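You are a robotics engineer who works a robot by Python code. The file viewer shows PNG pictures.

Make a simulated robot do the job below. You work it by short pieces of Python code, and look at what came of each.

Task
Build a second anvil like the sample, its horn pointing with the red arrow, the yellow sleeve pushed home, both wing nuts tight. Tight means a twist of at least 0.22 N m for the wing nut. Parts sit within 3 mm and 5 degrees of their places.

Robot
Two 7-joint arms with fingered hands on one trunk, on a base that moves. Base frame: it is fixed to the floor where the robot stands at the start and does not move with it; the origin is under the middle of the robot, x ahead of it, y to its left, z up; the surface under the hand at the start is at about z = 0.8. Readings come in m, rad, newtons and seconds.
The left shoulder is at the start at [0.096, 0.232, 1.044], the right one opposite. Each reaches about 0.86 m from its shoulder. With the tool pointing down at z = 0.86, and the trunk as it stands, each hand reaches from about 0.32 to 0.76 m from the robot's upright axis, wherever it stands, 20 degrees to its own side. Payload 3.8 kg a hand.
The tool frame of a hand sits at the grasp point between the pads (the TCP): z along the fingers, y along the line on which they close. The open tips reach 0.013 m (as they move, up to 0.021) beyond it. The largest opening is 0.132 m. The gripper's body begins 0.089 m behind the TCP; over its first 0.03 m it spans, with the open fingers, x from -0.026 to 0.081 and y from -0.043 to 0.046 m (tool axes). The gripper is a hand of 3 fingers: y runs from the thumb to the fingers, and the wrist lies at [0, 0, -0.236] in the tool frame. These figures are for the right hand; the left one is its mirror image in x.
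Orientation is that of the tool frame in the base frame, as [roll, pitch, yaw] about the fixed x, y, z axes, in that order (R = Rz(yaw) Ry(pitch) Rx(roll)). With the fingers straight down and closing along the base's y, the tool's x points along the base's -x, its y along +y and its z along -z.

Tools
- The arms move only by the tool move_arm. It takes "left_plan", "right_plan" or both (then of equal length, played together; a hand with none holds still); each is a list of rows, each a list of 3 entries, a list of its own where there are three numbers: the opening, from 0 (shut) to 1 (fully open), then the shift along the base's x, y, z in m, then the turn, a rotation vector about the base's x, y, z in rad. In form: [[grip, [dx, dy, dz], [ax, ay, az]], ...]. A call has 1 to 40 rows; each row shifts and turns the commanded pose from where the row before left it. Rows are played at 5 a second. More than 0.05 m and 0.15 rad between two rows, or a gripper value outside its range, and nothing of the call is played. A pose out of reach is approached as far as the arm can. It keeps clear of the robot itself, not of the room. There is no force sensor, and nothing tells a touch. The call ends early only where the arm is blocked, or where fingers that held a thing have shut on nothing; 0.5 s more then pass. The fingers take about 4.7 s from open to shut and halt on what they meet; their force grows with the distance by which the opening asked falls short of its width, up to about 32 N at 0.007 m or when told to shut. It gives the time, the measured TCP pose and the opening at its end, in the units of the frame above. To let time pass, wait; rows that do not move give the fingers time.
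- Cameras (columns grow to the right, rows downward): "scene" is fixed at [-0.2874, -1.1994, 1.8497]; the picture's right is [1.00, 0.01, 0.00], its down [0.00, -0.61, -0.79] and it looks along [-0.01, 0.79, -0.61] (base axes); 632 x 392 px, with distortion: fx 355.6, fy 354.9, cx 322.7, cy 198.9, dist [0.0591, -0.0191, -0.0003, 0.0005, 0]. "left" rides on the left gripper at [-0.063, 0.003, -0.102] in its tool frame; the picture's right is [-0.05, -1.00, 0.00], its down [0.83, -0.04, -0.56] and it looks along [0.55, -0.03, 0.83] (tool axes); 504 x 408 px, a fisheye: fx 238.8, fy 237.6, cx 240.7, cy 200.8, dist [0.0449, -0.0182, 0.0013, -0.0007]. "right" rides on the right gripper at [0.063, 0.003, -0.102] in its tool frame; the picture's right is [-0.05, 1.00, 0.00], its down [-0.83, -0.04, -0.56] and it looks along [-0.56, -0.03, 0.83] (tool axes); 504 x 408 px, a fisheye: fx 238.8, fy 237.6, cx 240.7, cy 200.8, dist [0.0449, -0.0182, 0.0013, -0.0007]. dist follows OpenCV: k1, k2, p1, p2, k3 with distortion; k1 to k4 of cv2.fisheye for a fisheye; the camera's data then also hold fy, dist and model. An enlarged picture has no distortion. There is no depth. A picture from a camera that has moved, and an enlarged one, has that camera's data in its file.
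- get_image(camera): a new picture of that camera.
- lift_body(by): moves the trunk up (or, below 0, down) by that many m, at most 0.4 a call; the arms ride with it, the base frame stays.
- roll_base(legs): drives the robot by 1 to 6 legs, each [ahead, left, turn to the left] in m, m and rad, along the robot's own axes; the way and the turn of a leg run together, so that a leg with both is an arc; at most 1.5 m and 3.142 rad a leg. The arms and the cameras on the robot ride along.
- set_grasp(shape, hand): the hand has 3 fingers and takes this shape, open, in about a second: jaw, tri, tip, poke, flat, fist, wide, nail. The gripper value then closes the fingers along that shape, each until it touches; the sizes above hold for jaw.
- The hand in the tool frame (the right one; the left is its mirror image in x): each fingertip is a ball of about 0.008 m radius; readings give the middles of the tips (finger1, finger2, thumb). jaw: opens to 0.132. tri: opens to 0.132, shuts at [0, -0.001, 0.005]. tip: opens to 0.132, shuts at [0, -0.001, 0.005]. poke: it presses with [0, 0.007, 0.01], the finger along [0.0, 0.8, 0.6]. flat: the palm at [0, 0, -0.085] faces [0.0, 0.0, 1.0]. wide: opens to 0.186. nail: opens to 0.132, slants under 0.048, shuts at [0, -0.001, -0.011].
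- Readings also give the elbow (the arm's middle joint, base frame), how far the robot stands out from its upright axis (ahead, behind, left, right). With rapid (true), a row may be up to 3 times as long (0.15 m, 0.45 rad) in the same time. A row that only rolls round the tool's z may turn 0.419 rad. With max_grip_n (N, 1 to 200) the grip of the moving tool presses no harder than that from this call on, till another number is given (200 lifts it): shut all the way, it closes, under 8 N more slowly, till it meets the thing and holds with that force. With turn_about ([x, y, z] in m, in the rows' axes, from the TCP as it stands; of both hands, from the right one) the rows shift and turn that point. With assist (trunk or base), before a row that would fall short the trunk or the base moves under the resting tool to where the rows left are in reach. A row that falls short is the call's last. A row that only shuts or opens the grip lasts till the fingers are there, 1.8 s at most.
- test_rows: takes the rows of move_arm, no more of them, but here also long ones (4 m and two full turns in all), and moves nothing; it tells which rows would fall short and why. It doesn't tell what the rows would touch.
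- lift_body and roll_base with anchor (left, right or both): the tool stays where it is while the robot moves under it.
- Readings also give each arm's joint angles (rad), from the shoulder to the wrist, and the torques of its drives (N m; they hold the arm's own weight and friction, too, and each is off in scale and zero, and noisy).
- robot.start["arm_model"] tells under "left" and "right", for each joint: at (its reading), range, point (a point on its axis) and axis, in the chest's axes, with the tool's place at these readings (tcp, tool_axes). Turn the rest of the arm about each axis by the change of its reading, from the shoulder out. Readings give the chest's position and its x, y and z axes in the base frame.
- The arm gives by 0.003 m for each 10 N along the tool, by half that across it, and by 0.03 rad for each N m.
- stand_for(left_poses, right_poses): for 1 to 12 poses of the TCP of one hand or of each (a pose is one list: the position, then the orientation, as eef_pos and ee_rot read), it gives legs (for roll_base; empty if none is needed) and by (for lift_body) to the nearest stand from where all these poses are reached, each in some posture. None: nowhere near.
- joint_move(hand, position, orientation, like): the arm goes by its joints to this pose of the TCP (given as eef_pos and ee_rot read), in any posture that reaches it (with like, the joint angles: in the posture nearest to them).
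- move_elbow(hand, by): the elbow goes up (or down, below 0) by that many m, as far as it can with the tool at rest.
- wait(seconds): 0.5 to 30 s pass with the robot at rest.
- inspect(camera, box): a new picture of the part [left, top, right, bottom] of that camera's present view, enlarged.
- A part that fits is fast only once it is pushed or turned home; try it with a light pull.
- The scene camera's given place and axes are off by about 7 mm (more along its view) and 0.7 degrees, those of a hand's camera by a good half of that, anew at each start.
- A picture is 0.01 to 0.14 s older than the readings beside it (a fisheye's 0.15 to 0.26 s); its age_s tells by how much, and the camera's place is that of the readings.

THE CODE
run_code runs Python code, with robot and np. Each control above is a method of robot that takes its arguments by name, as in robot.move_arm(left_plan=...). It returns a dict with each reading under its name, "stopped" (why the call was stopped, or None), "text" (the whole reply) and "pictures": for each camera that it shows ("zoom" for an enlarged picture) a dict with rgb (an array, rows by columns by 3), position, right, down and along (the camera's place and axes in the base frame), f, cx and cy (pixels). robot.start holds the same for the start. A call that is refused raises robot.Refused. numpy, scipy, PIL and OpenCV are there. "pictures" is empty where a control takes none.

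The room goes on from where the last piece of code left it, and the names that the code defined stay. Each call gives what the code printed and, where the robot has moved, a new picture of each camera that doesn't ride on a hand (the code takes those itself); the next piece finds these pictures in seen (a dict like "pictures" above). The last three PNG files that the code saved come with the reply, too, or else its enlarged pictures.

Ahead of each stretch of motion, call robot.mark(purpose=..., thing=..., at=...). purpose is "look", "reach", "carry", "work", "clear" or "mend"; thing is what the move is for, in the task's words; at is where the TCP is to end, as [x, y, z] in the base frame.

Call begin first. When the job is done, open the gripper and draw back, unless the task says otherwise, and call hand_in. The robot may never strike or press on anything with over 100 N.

Request:
begin()

```text
The code runs in /workdir/runs/start0.
clock: 0.0
left_eef_pos: [0.2872, 0.1064, 1.0882]
left_ee_rot: [-3.141, 0.001, -3.142]
left_width: 0.1318
left_shape: jaw
left_fingertips: [[-0.0128, 0.0739, 0.0052], [0.0116, 0.0733, 0.0057], [0.0002, -0.0751, 0.0037]]
left_joint angles: [2.499, 1.086, -0.853, 2.098, -0.735, 1.916, 0.276]
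left_joint torques: [9.43, 1.93, 4.28, -4.35, 0.04, 0.1, -0.01]
left_elbow: [0.3427, 0.3724, 1.2034]
right_eef_pos: [0.3179, -0.1929, 1.1293]
right_ee_rot: [-3.141, 0.0, -3.141]
right_width: 0.1319
right_shape: jaw
right_fingertips: [[0.0116, 0.0735, 0.0061], [-0.0115, 0.0738, 0.0054], [-0.0005, -0.0746, 0.0039]]
right_joint angles: [0.56, 2.56, 0.709, 1.829, -0.463, 1.737, 2.461]
right_joint torques: [4.32, 6.55, 4.37, -3.65, 0.0, -0.05, -0.02]
right_elbow: [0.1271, -0.4078, 1.2929]
trunk travel left (down, up): [-0.331, 0.151]
robot x, y, heading: [-0.0008, 0.0001, 0.002]
stands out: [0.415, 0.282, 0.447, 0.487]
chest position: [0.0506, 0.0001, 1.0311]
chest axes: [[0.8614, 0.0, -0.5079], [0.0, 1.0, 0.0], [0.5079, 0.0, 0.8614]]
at 0 s; pictures: scene
```

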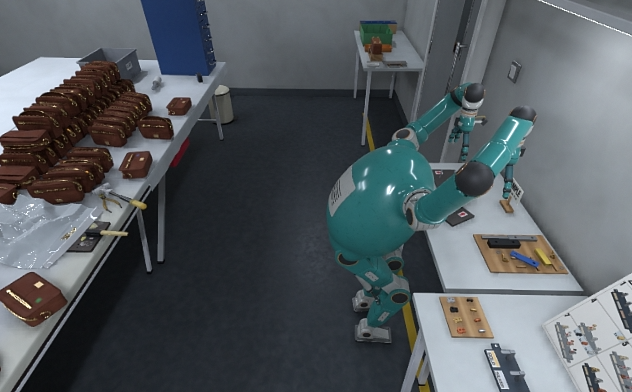

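```python
from PIL import Image
import cv2
print(robot.start.keys())
print(robot.start['text'])
def save(p,name,scale=1):
    im=Image.fromarray(p['rgb'])
    if scale!=1: im=im.resize((int(im.width*scale),int(im.height*scale)),Image.LANCZOS)
    im.save(name)
l=robot.get_image(camera='left'); r=robot.get_image(camera='right')
print(l['text'])
save(l['pictures']['left'],'l.png',2); save(r['pictures']['right'],'r.png',2)
z=robot.inspect(camera='scene',box=[400,270,632,392]); save(z['pictures']['zoom'],'z.png')
print({k:v for k,v in z['pictures']['zoom'].items() if k!='rgb'}, z['pictures']['zoom']['rgb'].shape)
print({k:v for k,v in r['pictures']['right'].items() if k!='rgb'})
print(robot.start['arm_model'])
```

```text
dict_keys(['stopped', 'text', 'clock', 'left_eef_pos', 'left_ee_rot', 'left_width', 'left_shape', 'left_fingertips', 'left_joint angles', 'left_joint torques', 'left_elbow', 'right_eef_pos', 'right_ee_rot', 'right_width', 'right_shape', 'right_fingertips', 'right_joint angles', 'right_joint torques', 'right_elbow', 'trunk travel left (down, up)', 'robot x, y, heading', 'stands out', 'chest position', 'chest axes', 'pictures', 'arm_model'])
clock: 0.0
left_eef_pos: [0.2872, 0.1064, 1.0882]
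left_ee_rot: [-3.141, 0.001, -3.142]
left_width: 0.1318
left_shape: jaw
left_fingertips: [[-0.0128, 0.0739, 0.0052], [0.0116, 0.0733, 0.0057], [0.0002, -0.0751, 0.0037]]
left_joint angles: [2.499, 1.086, -0.853, 2.098, -0.735, 1.916, 0.276]
left_joint torques: [9.43, 1.93, 4.28, -4.35, 0.04, 0.1, -0.01]
left_elbow: [0.3427, 0.3724, 1.2034]
right_eef_pos: [0.3179, -0.1929, 1.1293]
right_ee_rot: [-3.141, 0.0, -3.141]
right_width: 0.1319
right_shape: jaw
right_fingertips: [[0.0116, 0.0735, 0.0061], [-0.0115, 0.0738, 0.0054], [-0.0005, -0.0746, 0.0039]]
right_joint angles: [0.56, 2.56, 0.709, 1.829, -0.463, 1.737, 2.461]
right_joint torques: [4.32, 6.55, 4.37, -3.65, 0.0, -0.05, -0.02]
right_elbow: [0.1271, -0.4078, 1.2929]
trunk travel left (down, up): [-0.331, 0.151]
robot x, y, heading: [-0.0008, 0.0001, 0.002]
stands out: [0.415, 0.282, 0.447, 0.487]
chest position: [0.0506, 0.0001, 1.0311]
chest axes: [[0.8614, 0.0, -0.5079], [0.0, 1.0, 0.0], [0.5079, 0.0, 0.8614]]
taken
{'position': array([-0.2874, -1.1994,  1.8497]), 'right': array([1.   , 0.007, 0.   ]), 'down': array([ 0.0043, -0.6122, -0.7907]), 'along': array([-0.0055,  0.7907, -0.6122]), 'f': 1007.7, 'cx': -215.1, 'cy': -168.8, 'age_s': 0.063} (389, 632, 3)
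{'position': array([ 0.2537, -0.1896,  1.2321]), 'right': array([ 0.0533,  0.9985, -0.0012]), 'down': array([ 0.8306, -0.0436,  0.5551]), 'along': array([ 0.5543, -0.0307, -0.8318]), 'f': 238.8, 'cx': 240.7, 'cy': 200.8, 'fy': 237.6, 'dist': array([ 0.0449, -0.0182,  0.0013, -0.0007]), 'model': 'fisheye', 'age_s': 0.234}
{'left': {'at': [2.50018, 1.08612, -0.85364, 2.09858, -0.73548, 1.9162, 0.27506], 'range': [[-1.15192, 2.96706], [-0.40143, 2.56563], [-2.56563, 2.56563], [0.03491, 2.51327], [-2.86234, 2.86234], [-2.00713, 2.00713], [-3.00197, 3.00197]], 'point': [[0.02, 0.1739, 0.0], [0.0322, 0.232, 0.0351], [0.0731, 0.2813, 0.1076], [0.1624, 0.3738, 0.2954], [0.1327, 0.2894, 0.3395], [0.0534, 0.1062, 0.3726], [0.0813, 0.1062, 0.3252]], 'axis': [[0.0, -0.9553, -0.2955], [-0.8012, -0.1768, 0.5716], [-0.4228, -0.5087, -0.75], [0.8822, -0.4205, -0.2121], [0.3922, 0.9052, -0.1636], [0.8291, -0.2708, 0.4892], [-0.5078, 0.0018, 0.8615]], 'slides': [False, False, False, False, False, False, False], 'tcp': [0.1734, 0.1058, 0.169], 'tool_axes': [[-0.8615, -0.0008, -0.5078], [0.0002, 1.0, -0.0019], [0.5078, -0.0018, -0.8615]]}, 'right': {'at': [0.56043, 2.55987, 0.70825, 1.82945, -0.46199, 1.73625, 2.46161], 'range': [[-1.15192, 2.96706], [-0.40143, 2.56563], [-2.56563, 2.56563], [0.03491, 2.51327], [-2.86234, 2.86234], [-2.00713, 2.00713], [-3.00197, 3.00197]], 'point': [[0.02, -0.1739, 0.0], [0.0308, -0.242, 0.003], [-0.0018, -0.2979, 0.0748], [-0.067, -0.4095, 0.2622], [-0.0309, -0.3481, 0.3321], [0.0602, -0.193, 0.4246], [0.0882, -0.1929, 0.3773]], 'axis': [[0.0, -0.9553, 0.2955], [-0.8471, -0.1571, -0.5077], [-0.3379, -0.5782, 0.7426], [-0.8626, 0.5059, 0.0013], [0.4504, 0.7668, 0.4574], [-0.6695, 0.629, -0.3952], [0.5085, 0.0002, -0.8611]], 'slides': [False, False, False,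 False, False, False, False], 'tcp': [0.1804, -0.1929, 0.2211], 'tool_axes': [[-0.8611, 0.0004, -0.5085], [0.0002, 1.0, 0.0004], [0.5085, 0.0002, -0.8611]]}}
at 0 s; pictures: l.png, r.png, z.png
```

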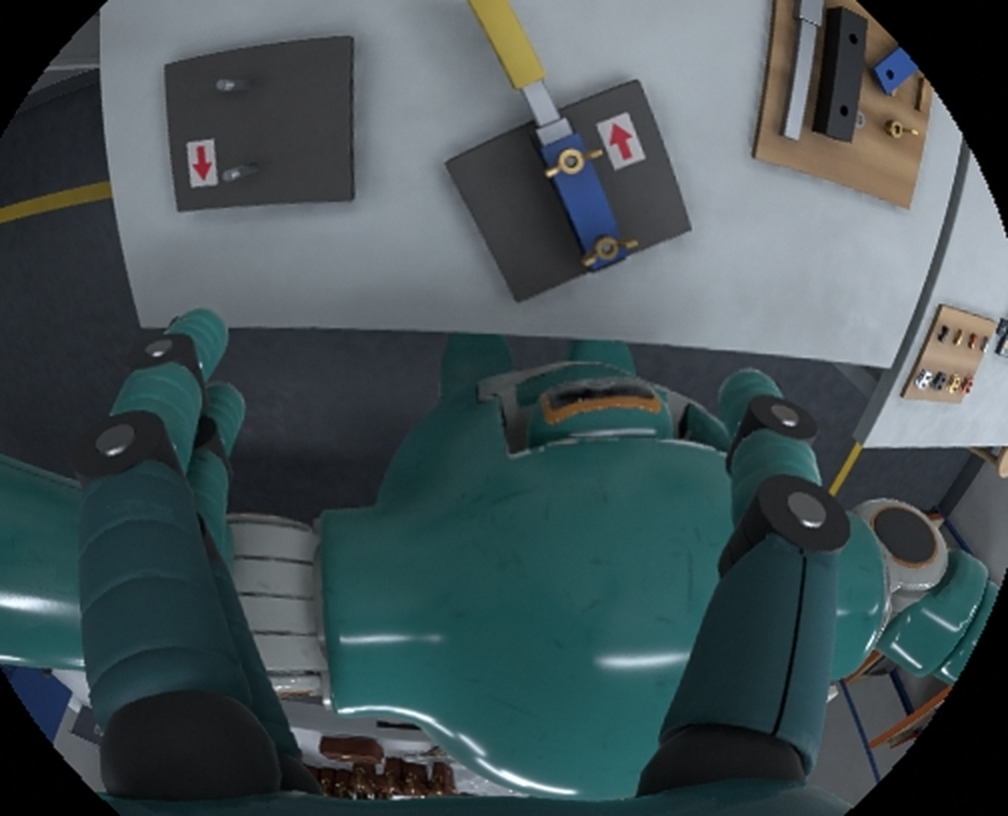

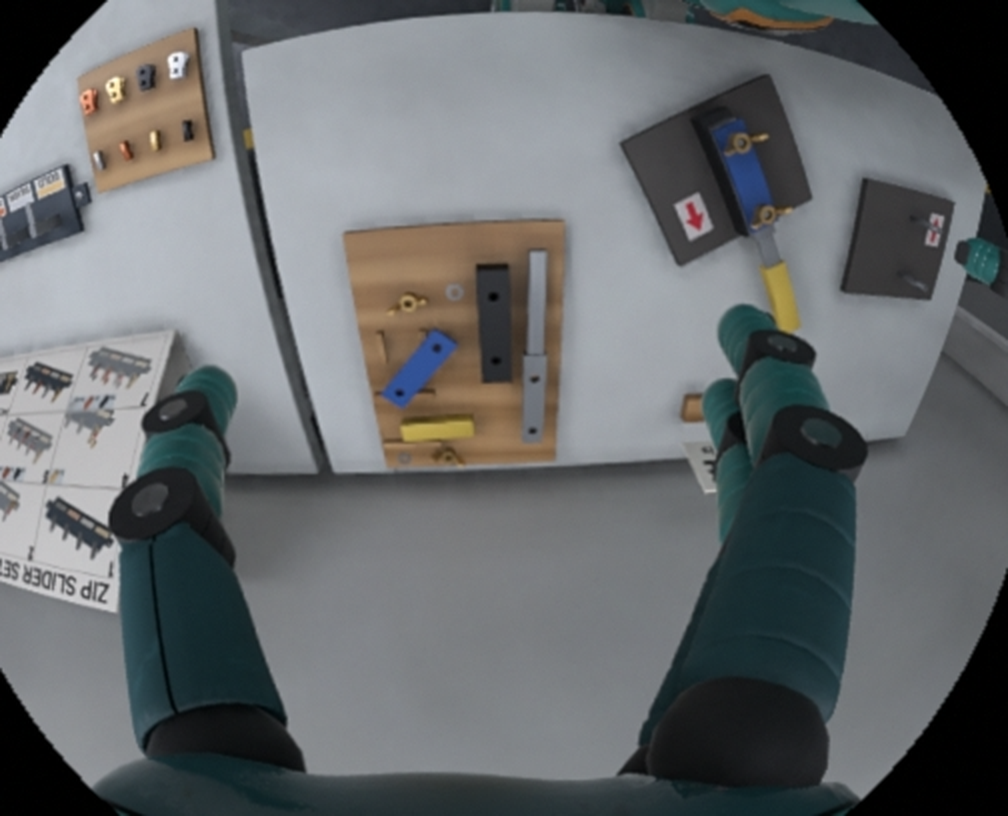

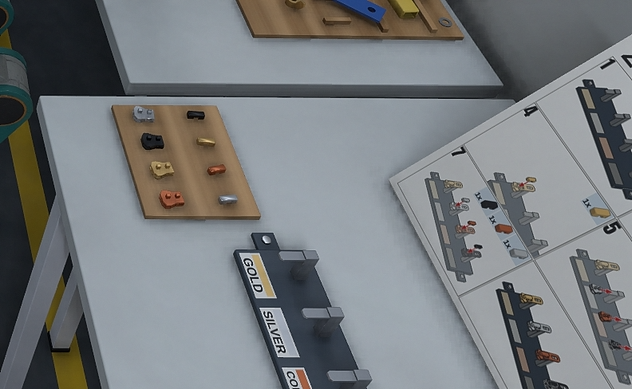

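```python
L0=l['pictures']['left'];R0=r['pictures']['right']
def zoom(cam,box,name=None,scale=1):
    z=robot.inspect(camera=cam,box=box)['pictures']['zoom']
    if name: save(z,name,scale)
    return z
def info(p): return {k:(np.round(v,4).tolist() if isinstance(v,np.ndarray) else v) for k,v in p.items() if k!='rgb'},p['rgb'].shape
zs=zoom('scene',[465,220,580,285],'a.png',2)
zt=zoom('right',[165,100,295,245],'b.png',2)
za=zoom('right',[300,25,430,175],'c.png',2)
for z in (zs,zt,za): print(info(z))
print(info(L0))
```

```text
({'position': [-0.2874, -1.1994, 1.8497], 'right': [1.0, 0.007, 0.0], 'down': [0.0043, -0.6122, -0.7907], 'along': [-0.0055, 0.7907, -0.6122], 'f': 2038.2, 'cx': -805.6, 'cy': -108.9, 'age_s': 0.063}, (389, 632, 3))
({'position': [0.2537, -0.1896, 1.2321], 'right': [0.0533, 0.9985, -0.0012], 'down': [0.8306, -0.0436, 0.5551], 'along': [0.5543, -0.0307, -0.8318], 'f': 767.5, 'cx': 290.7, 'cy': 355.1, 'age_s': 0.234}, (504, 504, 3))
({'position': [0.2537, -0.1896, 1.2321], 'right': [0.0533, 0.9985, -0.0012], 'down': [0.8306, -0.0436, 0.5551], 'along': [0.5543, -0.0307, -0.8318], 'f': 461.6, 'cx': -104.0, 'cy': 555.0, 'age_s': 0.234}, (504, 504, 3))
({'position': [0.3464, 0.1101, 1.1911], 'right': [0.0516, -0.9987, 0.003], 'down': [-0.8301, -0.0412, 0.5562], 'along': [-0.5554, -0.0311, -0.8311], 'f': 238.8, 'cx': 240.7, 'cy': 200.8, 'fy': 237.6, 'dist': [0.0449, -0.0182, 0.0013, -0.0007], 'model': 'fisheye', 'age_s': 0.214}, (408, 504, 3))
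at 0 s; pictures: a.png, b.png, c.png
```

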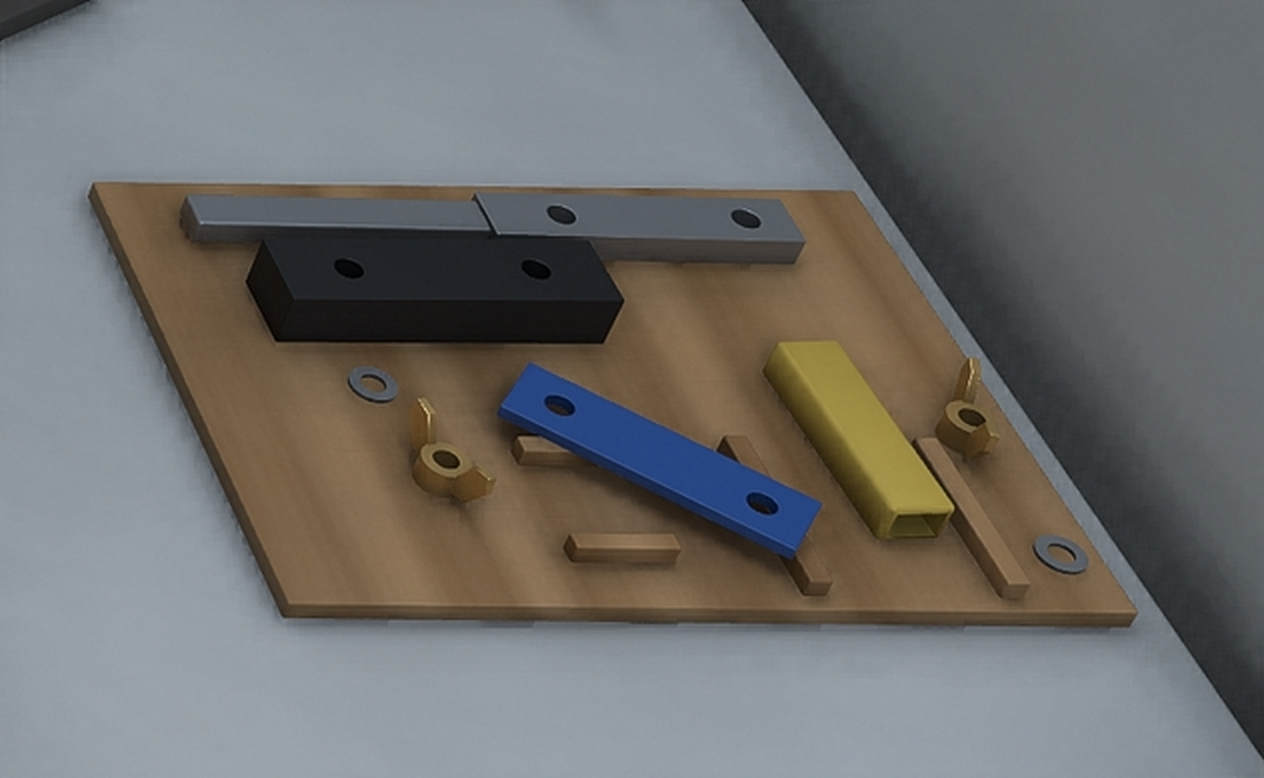

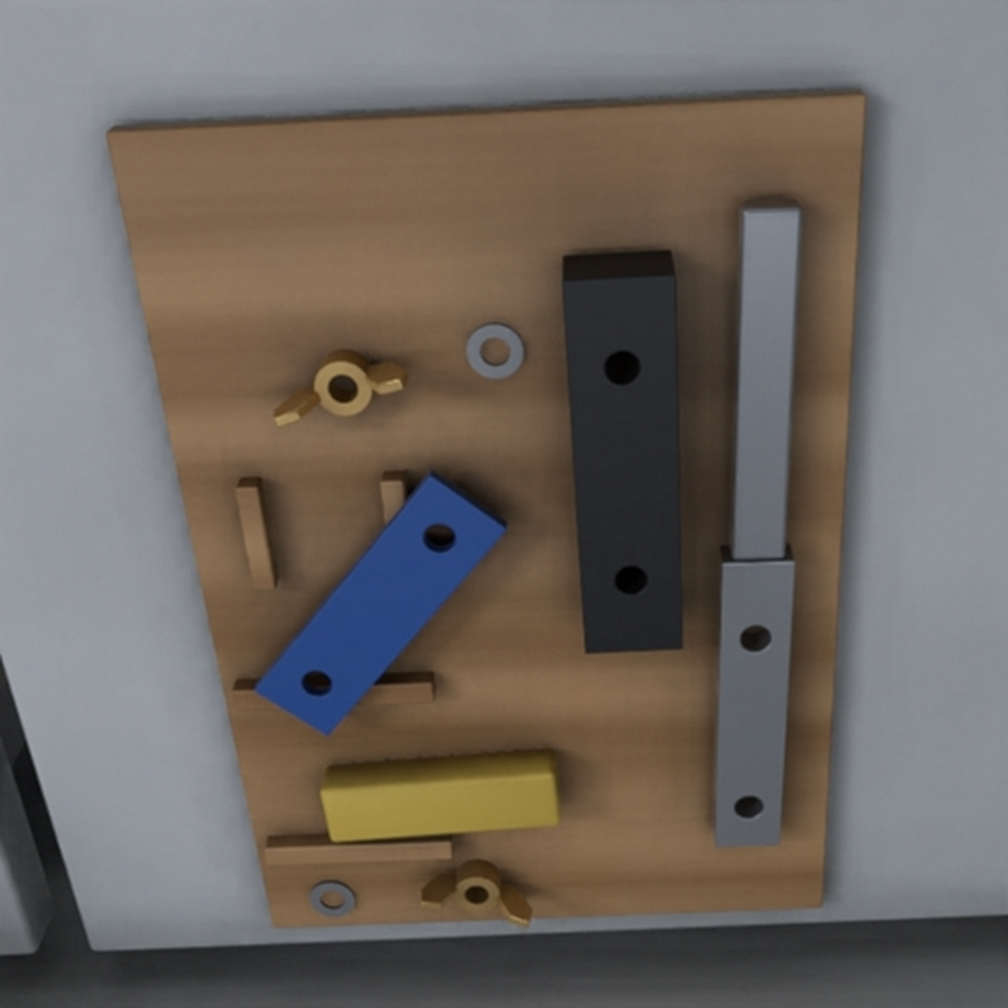

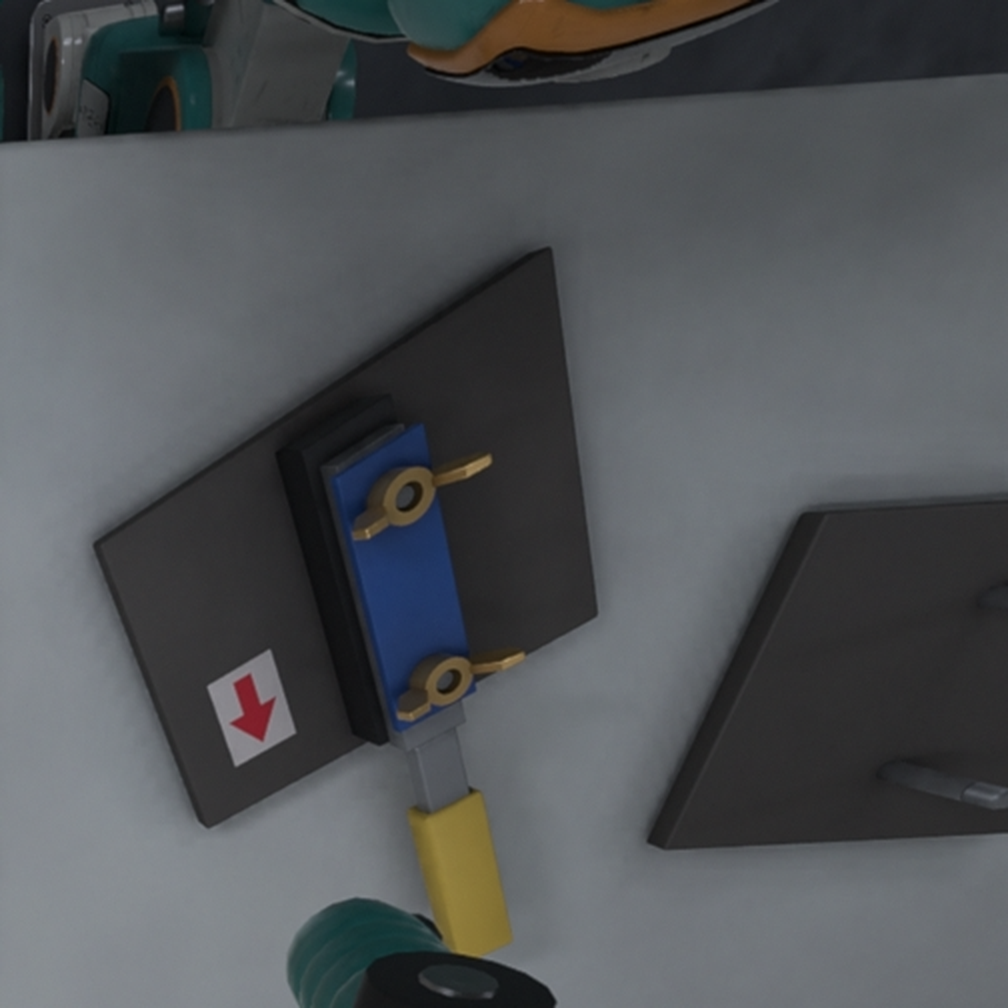

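```python
z1=zoom('right',[340,45,400,105],'a.png',2)
z2=zoom('left',[255,50,330,145],'b.png',2)
z3=zoom('left',[75,10,185,115],'c.png',2)
for z in (z1,z2,z3): print(info(z))
```

```text
({'position': [0.2537, -0.1896, 1.2321], 'right': [0.0533, 0.9985, -0.0012], 'down': [0.8306, -0.0436, 0.5551], 'along': [0.5543, -0.0307, -0.8318], 'f': 1096.4, 'cx': -507.1, 'cy': 994.2, 'age_s': 0.234}, (504, 504, 3))
({'position': [0.3464, 0.1101, 1.1911], 'right': [0.0516, -0.9987, 0.003], 'down': [-0.8301, -0.0412, 0.5562], 'along': [-0.5554, -0.0311, -0.8311], 'f': 965.9, 'cx': 6.0, 'cy': 734.5, 'age_s': 0.214}, (504, 504, 3))
({'position': [0.3464, 0.1101, 1.1911], 'right': [0.0516, -0.9987, 0.003], 'down': [-0.8301, -0.0412, 0.5562], 'along': [-0.5554, -0.0311, -0.8311], 'f': 568.9, 'cx': 633.5, 'cy': 720.9, 'age_s': 0.214}, (504, 504, 3))
at 0 s; pictures: a.png, b.png, c.png
```

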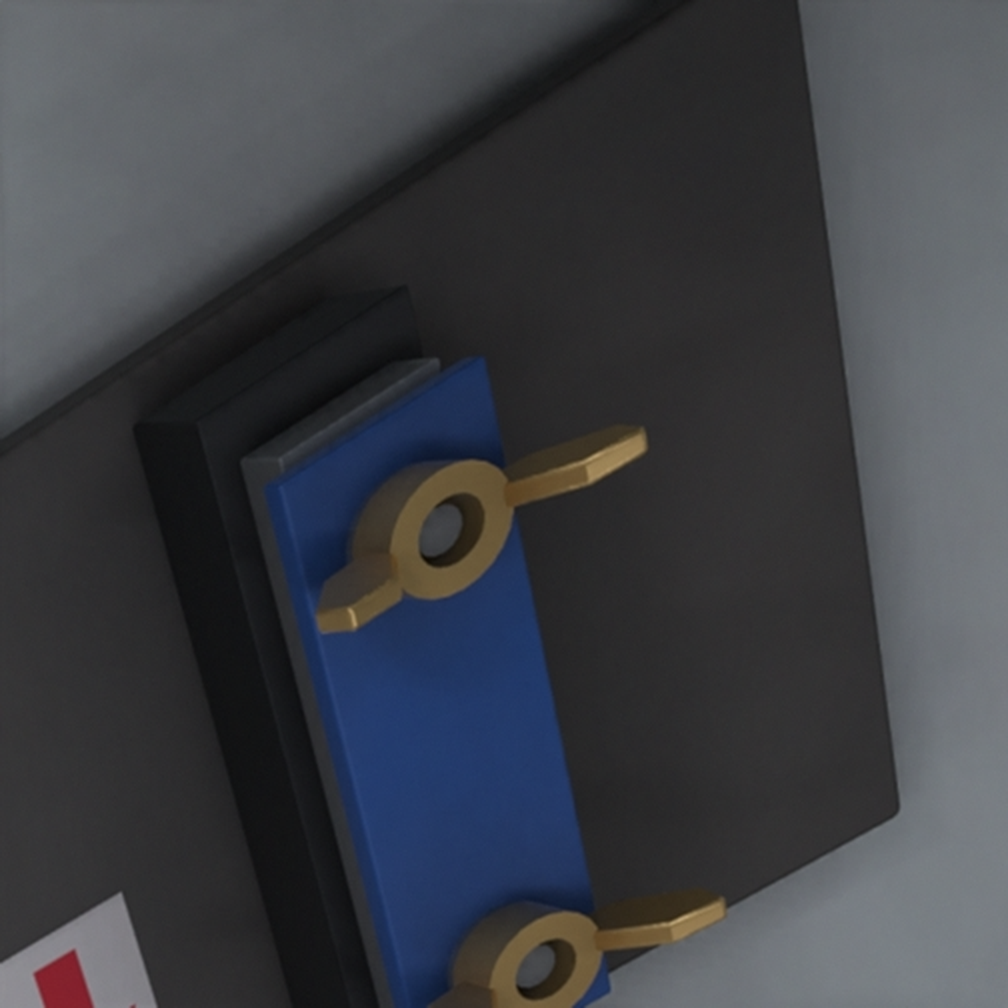

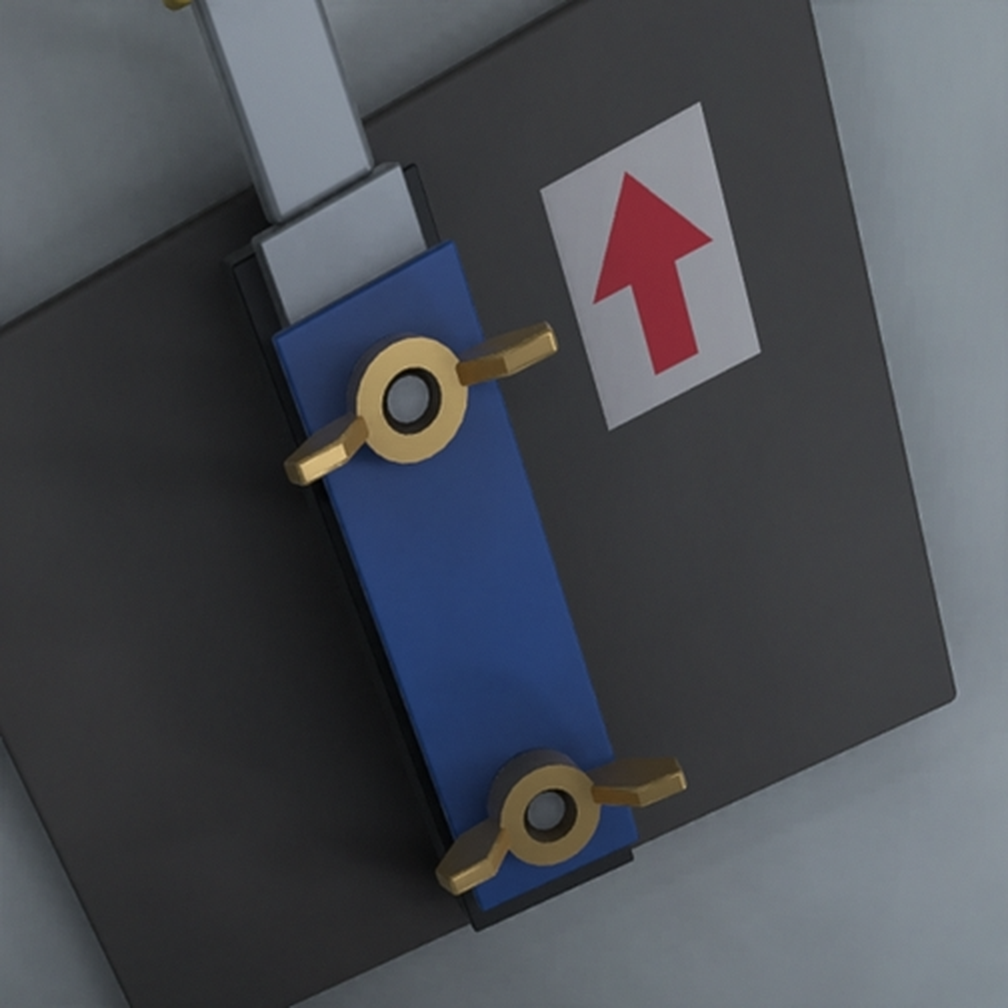

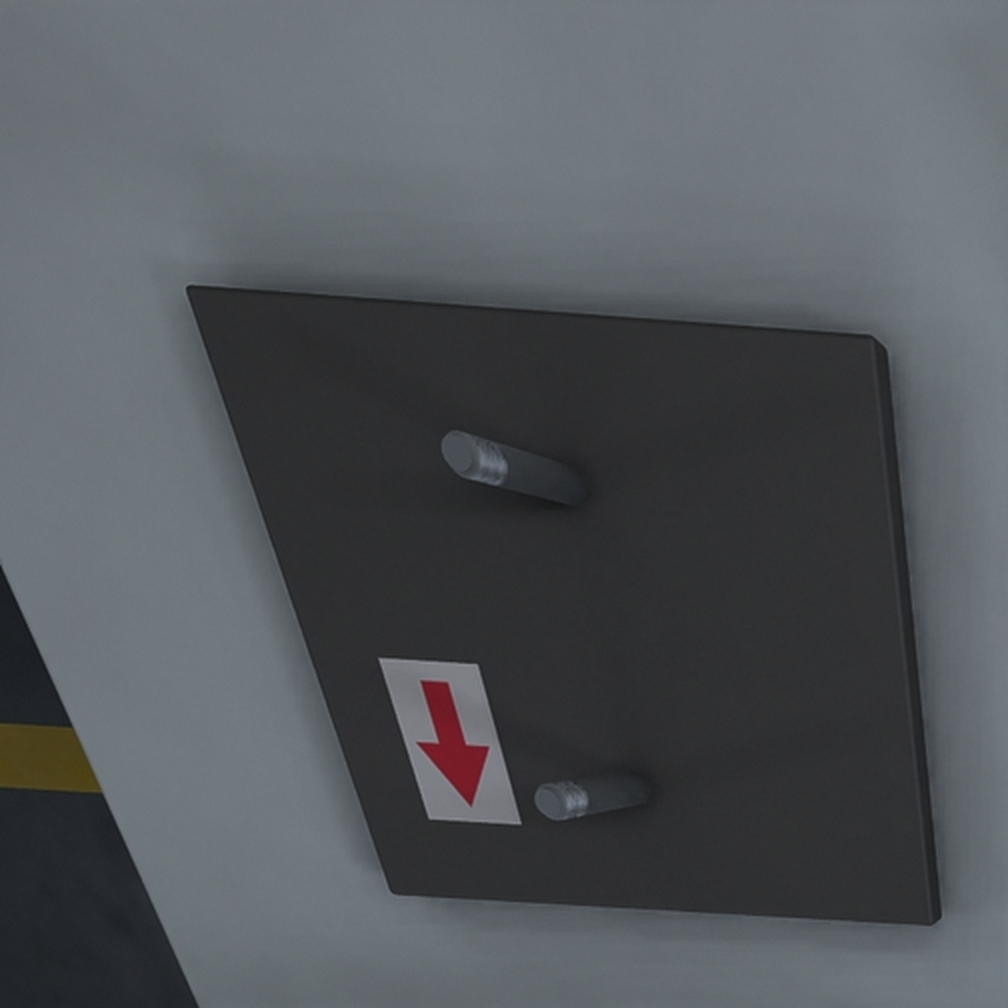

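```python
z4=zoom('scene',[480,165,545,225],'a.png',2)
z5=zoom('scene',[420,160,500,235],'b.png',2)
z6=zoom('right',[355,58,385,88],'c.png',2)
for z in (z4,z5,z6): print(info(z))
```

```text
({'position': [-0.2874, -1.1994, 1.8497], 'right': [1.0, 0.007, 0.0], 'down': [0.0043, -0.6122, -0.7907], 'along': [-0.0055, 0.7907, -0.6122], 'f': 2327.6, 'cx': -906.0, 'cy': 219.7, 'age_s': 0.063}, (389, 632, 3))
({'position': [-0.2874, -1.1994, 1.8497], 'right': [1.0, 0.007, 0.0], 'down': [0.0043, -0.6122, -0.7907], 'along': [-0.0055, 0.7907, -0.6122], 'f': 1852.6, 'cx': -391.7, 'cy': 201.8, 'age_s': 0.063}, (389, 632, 3))
({'position': [0.2537, -0.1896, 1.2321], 'right': [0.0533, 0.9985, -0.0012], 'down': [0.8306, -0.0436, 0.5551], 'along': [0.5543, -0.0307, -0.8318], 'f': 1880.1, 'cx': -1003.7, 'cy': 1499.3, 'age_s': 0.234}, (504, 504, 3))
at 0 s; pictures: a.png, b.png, c.png
```

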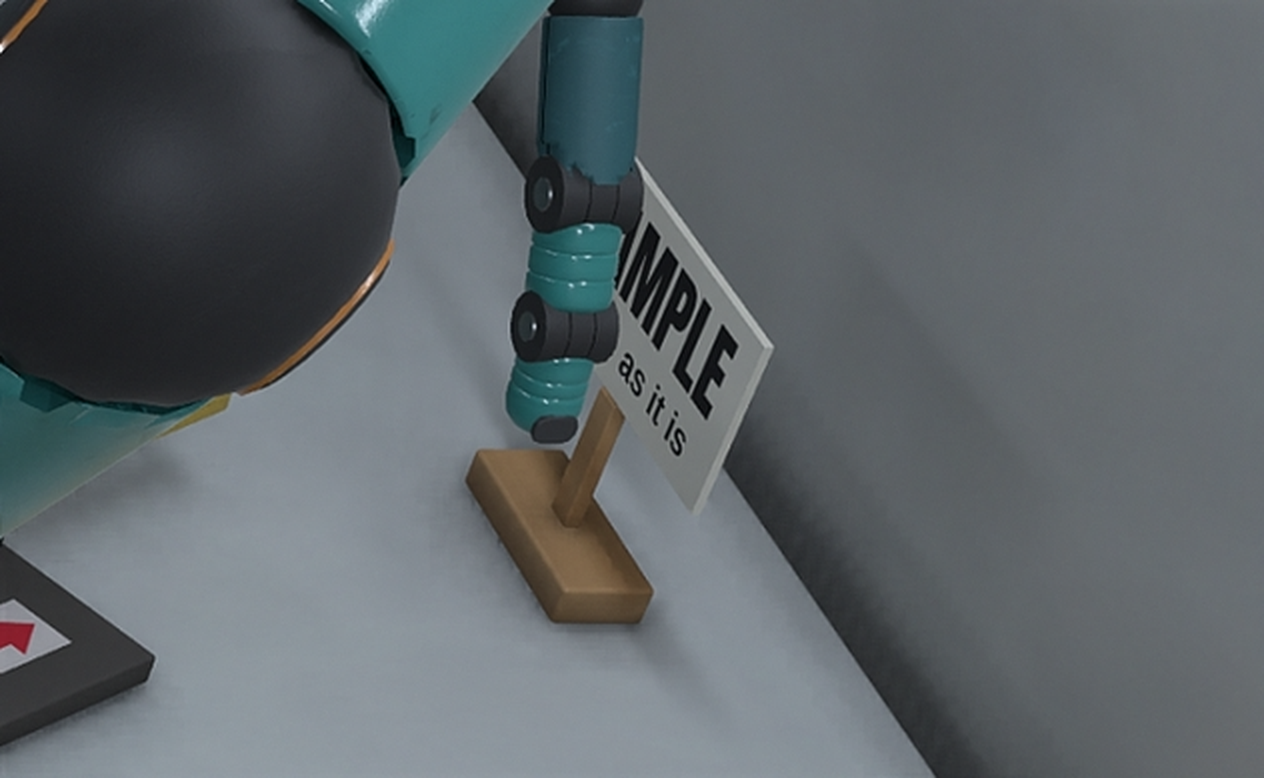

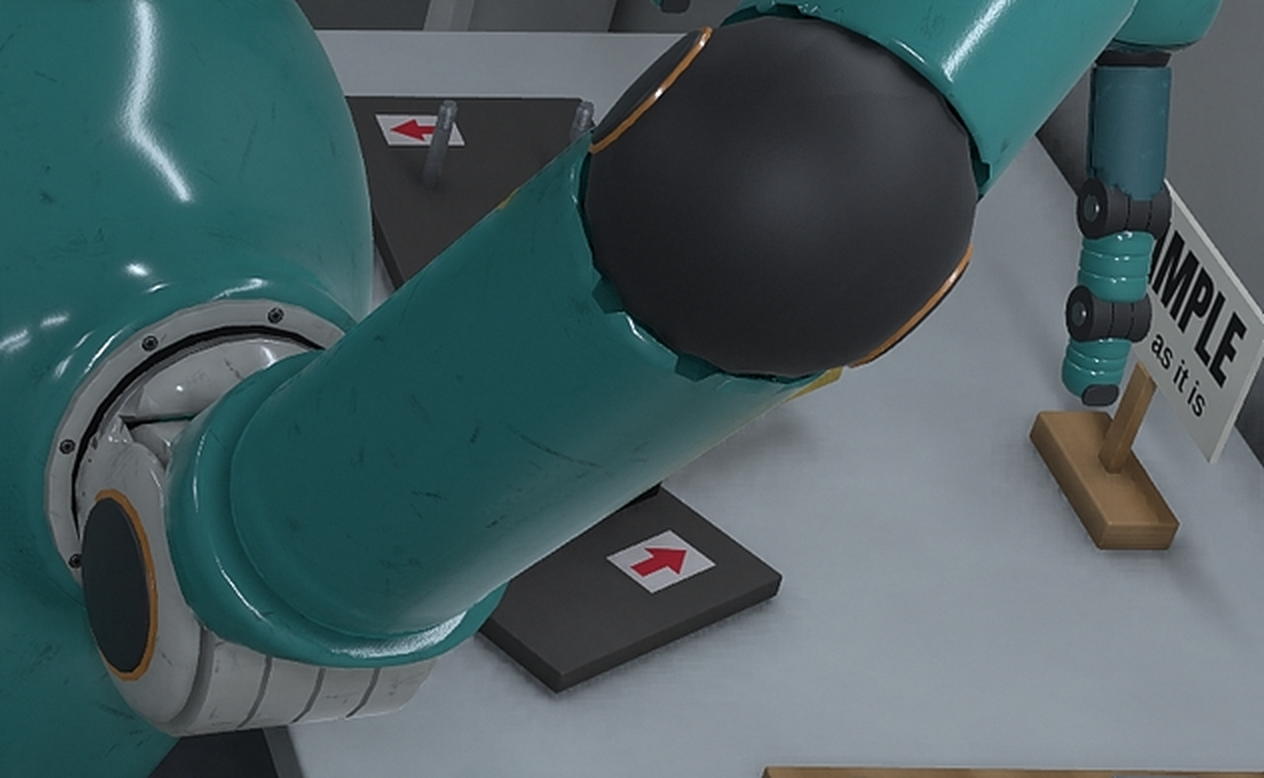

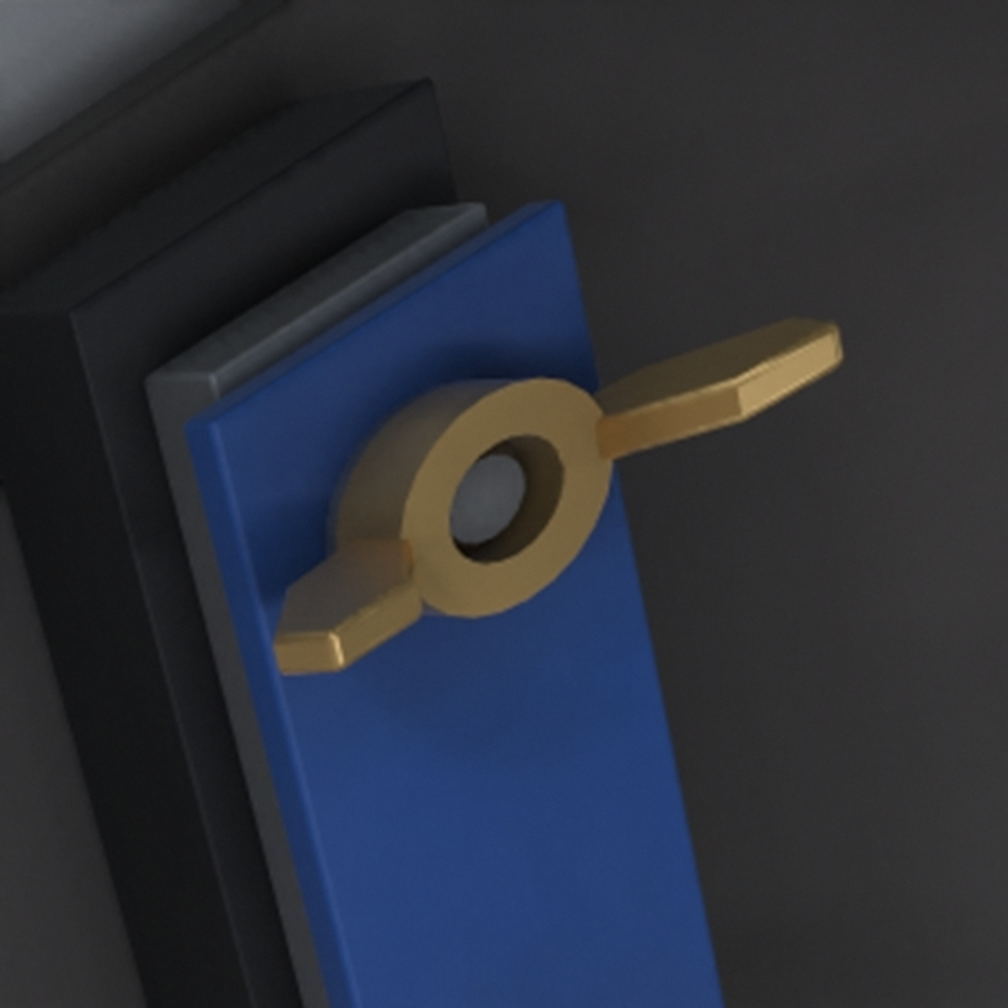

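```python
from scipy.spatial.transform import Rotation as Rot
np.set_printoptions(precision=4,suppress=True,linewidth=150)
def ray(p,U,V,s=2):
    u=(U+0.5)/s-0.5; v=(V+0.5)/s-0.5
    if p.get('model')=='fisheye':
        K=np.array([[p['f'],0,p['cx']],[0,p['fy'],p['cy']],[0,0,1]])
        x,y=cv2.fisheye.undistortPoints(np.array([[[u,v]]],float),K,np.array(p['dist']))[0,0]
    else:
        x=(u-p['cx'])/p['f']; y=(v-p['cy'])/p.get('fy',p['f'])
    d=x*p['right']+y*p['down']+p['along']
    return np.array(p['position']),d/np.linalg.norm(d)
def tri(*rays):
    A=np.zeros((3,3));b=np.zeros(3)
    for o,d in rays:
        M=np.eye(3)-np.outer(d,d);A+=M;b+=M@o
    X=np.linalg.solve(A,b)
    return X,[round(float(np.linalg.norm(np.cross(X-o,d))),4) for o,d in rays]
def onz(r,z):
    o,d=r; return o+d*(z-o[2])/d[2]
pts={'bk1':((348,268),(622,367)),'bk2':((536,269),(630,580)),'h1':((561,214),(755,638)),'h2':((745,218),(748,806)),
'bl1':((559,405),(439,537)),'bl2':((762,503),(316,683)),'n1':((446,459),(343,387)),'n2':((970,416),(476,894)),
'w1':((373,384),(495,351)),'w2':((1061,554),(332,899)),'t1':((94,183),(864,97)),'t2':((855,192),(822,906)),'t3':((1137,612),(274,927)),'t4':((286,604),(108,133))}
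for k,(a,b) in pts.items(): print(k,*tri(ray(zs,*a),ray(zt,*b)))
print('sample nut rear',tri(ray(z1,450,531),ray(z2,551,814)))
print('sample nut front',tri(ray(z1,545,970),ray(z2,413,400)))
print('sample plate corner',tri(ray(za,97,546),ray(z2,955,695),ray(z5,558,677)))
print('arrow tip',tri(ray(za,262,741),ray(z2,627,171),ray(z5,687,550)))
print('stud near',tri(ray(z3,549,801),ray(z5,449,103)))
print('stud far',tri(ray(z3,457,453),ray(z5,586,104)))
print('plate c1',tri(ray(z3,871,338),ray(za,667,848)))
print('plate c2',tri(ray(z3,932,924),ray(za,822,514)))
print('arrow tip2',tri(ray(z3,471,807),ray(z5,389,129)))
```

```text
bk1 [ 0.39   -0.1855  0.8575] [0.0083, 0.0083]
bk2 [ 0.4515 -0.1867  0.86  ] [0.0067, 0.0067]
h1 [ 0.4762 -0.152   0.8532] [0.0064, 0.0064]
h2 [ 0.5375 -0.1543  0.8542] [0.0048, 0.0048]
bl1 [ 0.4419 -0.2391  0.8476] [0.0068, 0.0068]
bl2 [ 0.4898 -0.2812  0.8466] [0.0057, 0.0057]
n1 [ 0.3982 -0.26    0.8426] [0.0074, 0.0074]
n2 [ 0.5751 -0.2419  0.847 ] [0.0042, 0.0042]
w1 [ 0.3924 -0.2191  0.8353] [0.0082, 0.0082]
w2 [ 0.5848 -0.2921  0.8352] [0.0042, 0.0042]
t1 [ 0.3315 -0.1214  0.8336] [0.0105, 0.0105]
t2 [ 0.5909 -0.1286  0.8425] [0.0036, 0.0036]
t3 [ 0.5986 -0.3145  0.8327] [0.004, 0.004]
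t4 [ 0.3325 -0.3115  0.8278] [0.009, 0.009]
sample nut rear (array([0.2642, 0.0148, 0.8635]), [0.0012, 0.0012])
sample nut front (array([0.3227, 0.0477, 0.8625]), [0.0009, 0.0009])
sample plate corner (array([ 0.2702, -0.0661,  0.8225]), [0.0111, 0.007, 0.0162])
arrow tip (array([0.3453, 0.012 , 0.8259]), [0.0113, 0.0069, 0.0153])
stud near (array([0.303 , 0.2934, 0.8703]), [0.0123, 0.0123])
stud far (array([0.3673, 0.2885, 0.8761]), [0.0121, 0.0121])
plate c1 (array([0.4122, 0.2105, 0.8049]), [0.0004, 0.0004])
plate c2 (array([0.2797, 0.2098, 0.8047]), [0.0019, 0.0019])
arrow tip2 (array([0.2954, 0.343 , 0.8219]), [0.0124, 0.0124])
at 0 s; pictures: none, as the robot has not moved
```

```python
print(l.keys())
for k,(a,b) in pts.items():
    h={'bk':0.826,'h1':0.82,'h2':0.82,'bl':0.817,'n1':0.816,'n2':0.816}.get(k[:2],0.806)
    print(k,onz(ray(zt,*b),h))
print('studs',onz(ray(z3,549,801),0.855),onz(ray(z3,457,453),0.855),onz(ray(z3,632,790),0.808),onz(ray(z3,566,486),0.808))
print('table edge',onz(ray(za,0,143),0.8),onz(ray(za,1008,73),0.8),onz(ray(zt,92,949),0.8),onz(ray(zt,1008,912),0.8))
D=[np.pi,0,np.pi]
P=lambda x,y,z,yaw=0:[x,y,z,np.pi,0,np.pi+yaw]
allp=[P(0.43,-0.19,0.82),P(0.52,-0.155,0.815),P(0.48,-0.27,0.815,-0.7),P(0.555,-0.255,0.815,np.pi/2),P(0.405,-0.27,0.815),P(0.6,-0.25,0.815),P(0.345,0.28,0.82),P(0.345,0.28,0.9),P(0.31,0.28,0.86)]
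for nm,ps in (('stack',allp),('all',allp+[P(0.13,0.28,0.84),P(0.2,0.28,0.84)])):
    print(nm,'R',robot.stand_for(right_poses=ps)['text'])
    print(nm,'L',robot.stand_for(left_poses=ps)['text'])
print(robot.test_rows(right_plan=[[1,[0.11,0,-0.31],[0,0,0]],[1,[0,0,0.12],[0,0,0]],[1,[-0.085,0.47,0],[0,0,0]],[1,[0,0,-0.12],[0,0,0]]])['text'])
print(robot.test_rows(left_plan=[[1,[0.06,0.18,-0.23],[0,0,0]],[1,[-0.04,0,0],[0,0,0]],[1,[-0.17,0,-0.02],[0,0,0]]])['text'])
```

```text
dict_keys(['stopped', 'text', 'taken', 'pictures'])
bk1 [ 0.4107 -0.1874  0.826 ]
bk2 [ 0.4779 -0.1876  0.826 ]
h1 [ 0.5039 -0.1493  0.82  ]
h2 [ 0.5698 -0.151   0.82  ]
bl1 [ 0.465  -0.2447  0.817 ]
bl2 [ 0.5151 -0.2897  0.817 ]
n1 [ 0.4164 -0.2672  0.816 ]
n2 [ 0.6069 -0.2466  0.816 ]
w1 [ 0.4117 -0.2237  0.806 ]
w2 [ 0.6151 -0.3004  0.806 ]
t1 [ 0.3475 -0.1208  0.806 ]
t2 [ 0.6277 -0.1225  0.806 ]
t3 [ 0.6274 -0.3237  0.806 ]
t4 [ 0.346  -0.3217  0.806 ]
studs [0.3112 0.2927 0.855 ] [0.3795 0.2929 0.855 ] [0.3104 0.2932 0.808 ] [0.3789 0.2925 0.808 ]
table edge [ 0.1607 -0.1164  0.8   ] [0.1621 0.2057 0.8   ] [ 0.64   -0.3961  0.8   ] [ 0.6395 -0.0526  0.8   ]
stack R legs: [[0.075, 0.075, 0.0]]
by: 0.1
stack L legs: [[0.0, 0.0, -1.047]]
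by: 0.0
all R legs: [[0.0, 0.075, 0.0], [0.0, 0.0, 0.262]]
by: 0.1
all L legs: [[0.0, 0.0, -1.047]]
by: 0.0
right hand would fall short: row 3, 4 (row 3: joint 2 at its end (1 is at the shoulder); short by 0.416 m and 0.0 rad; another posture of the arm reaches the last pose; with assist the robot looks for a place from which the rows are in reach)
right fingertips at the last pose, as now bent (base frame): [[0.331, 0.351, 0.814], [0.355, 0.351, 0.814], [0.343, 0.202, 0.815]]
left hand would fall short: row 2, 3 (row 2: joint 4 at its end (1 is at the shoulder); short by 0.015 m and 0.0 rad; no clear posture reaches the last pose from here; it does with the base -0.071 m ahead and -0.071 to the left and the trunk moved by -0.15; with assist the robot looks for a place from which the rows are in reach)
left fingertips at the last pose, as now bent (base frame): [[0.147, 0.36, 0.833], [0.123, 0.36, 0.833], [0.135, 0.211, 0.834]]
at 0 s; pictures: scene
```

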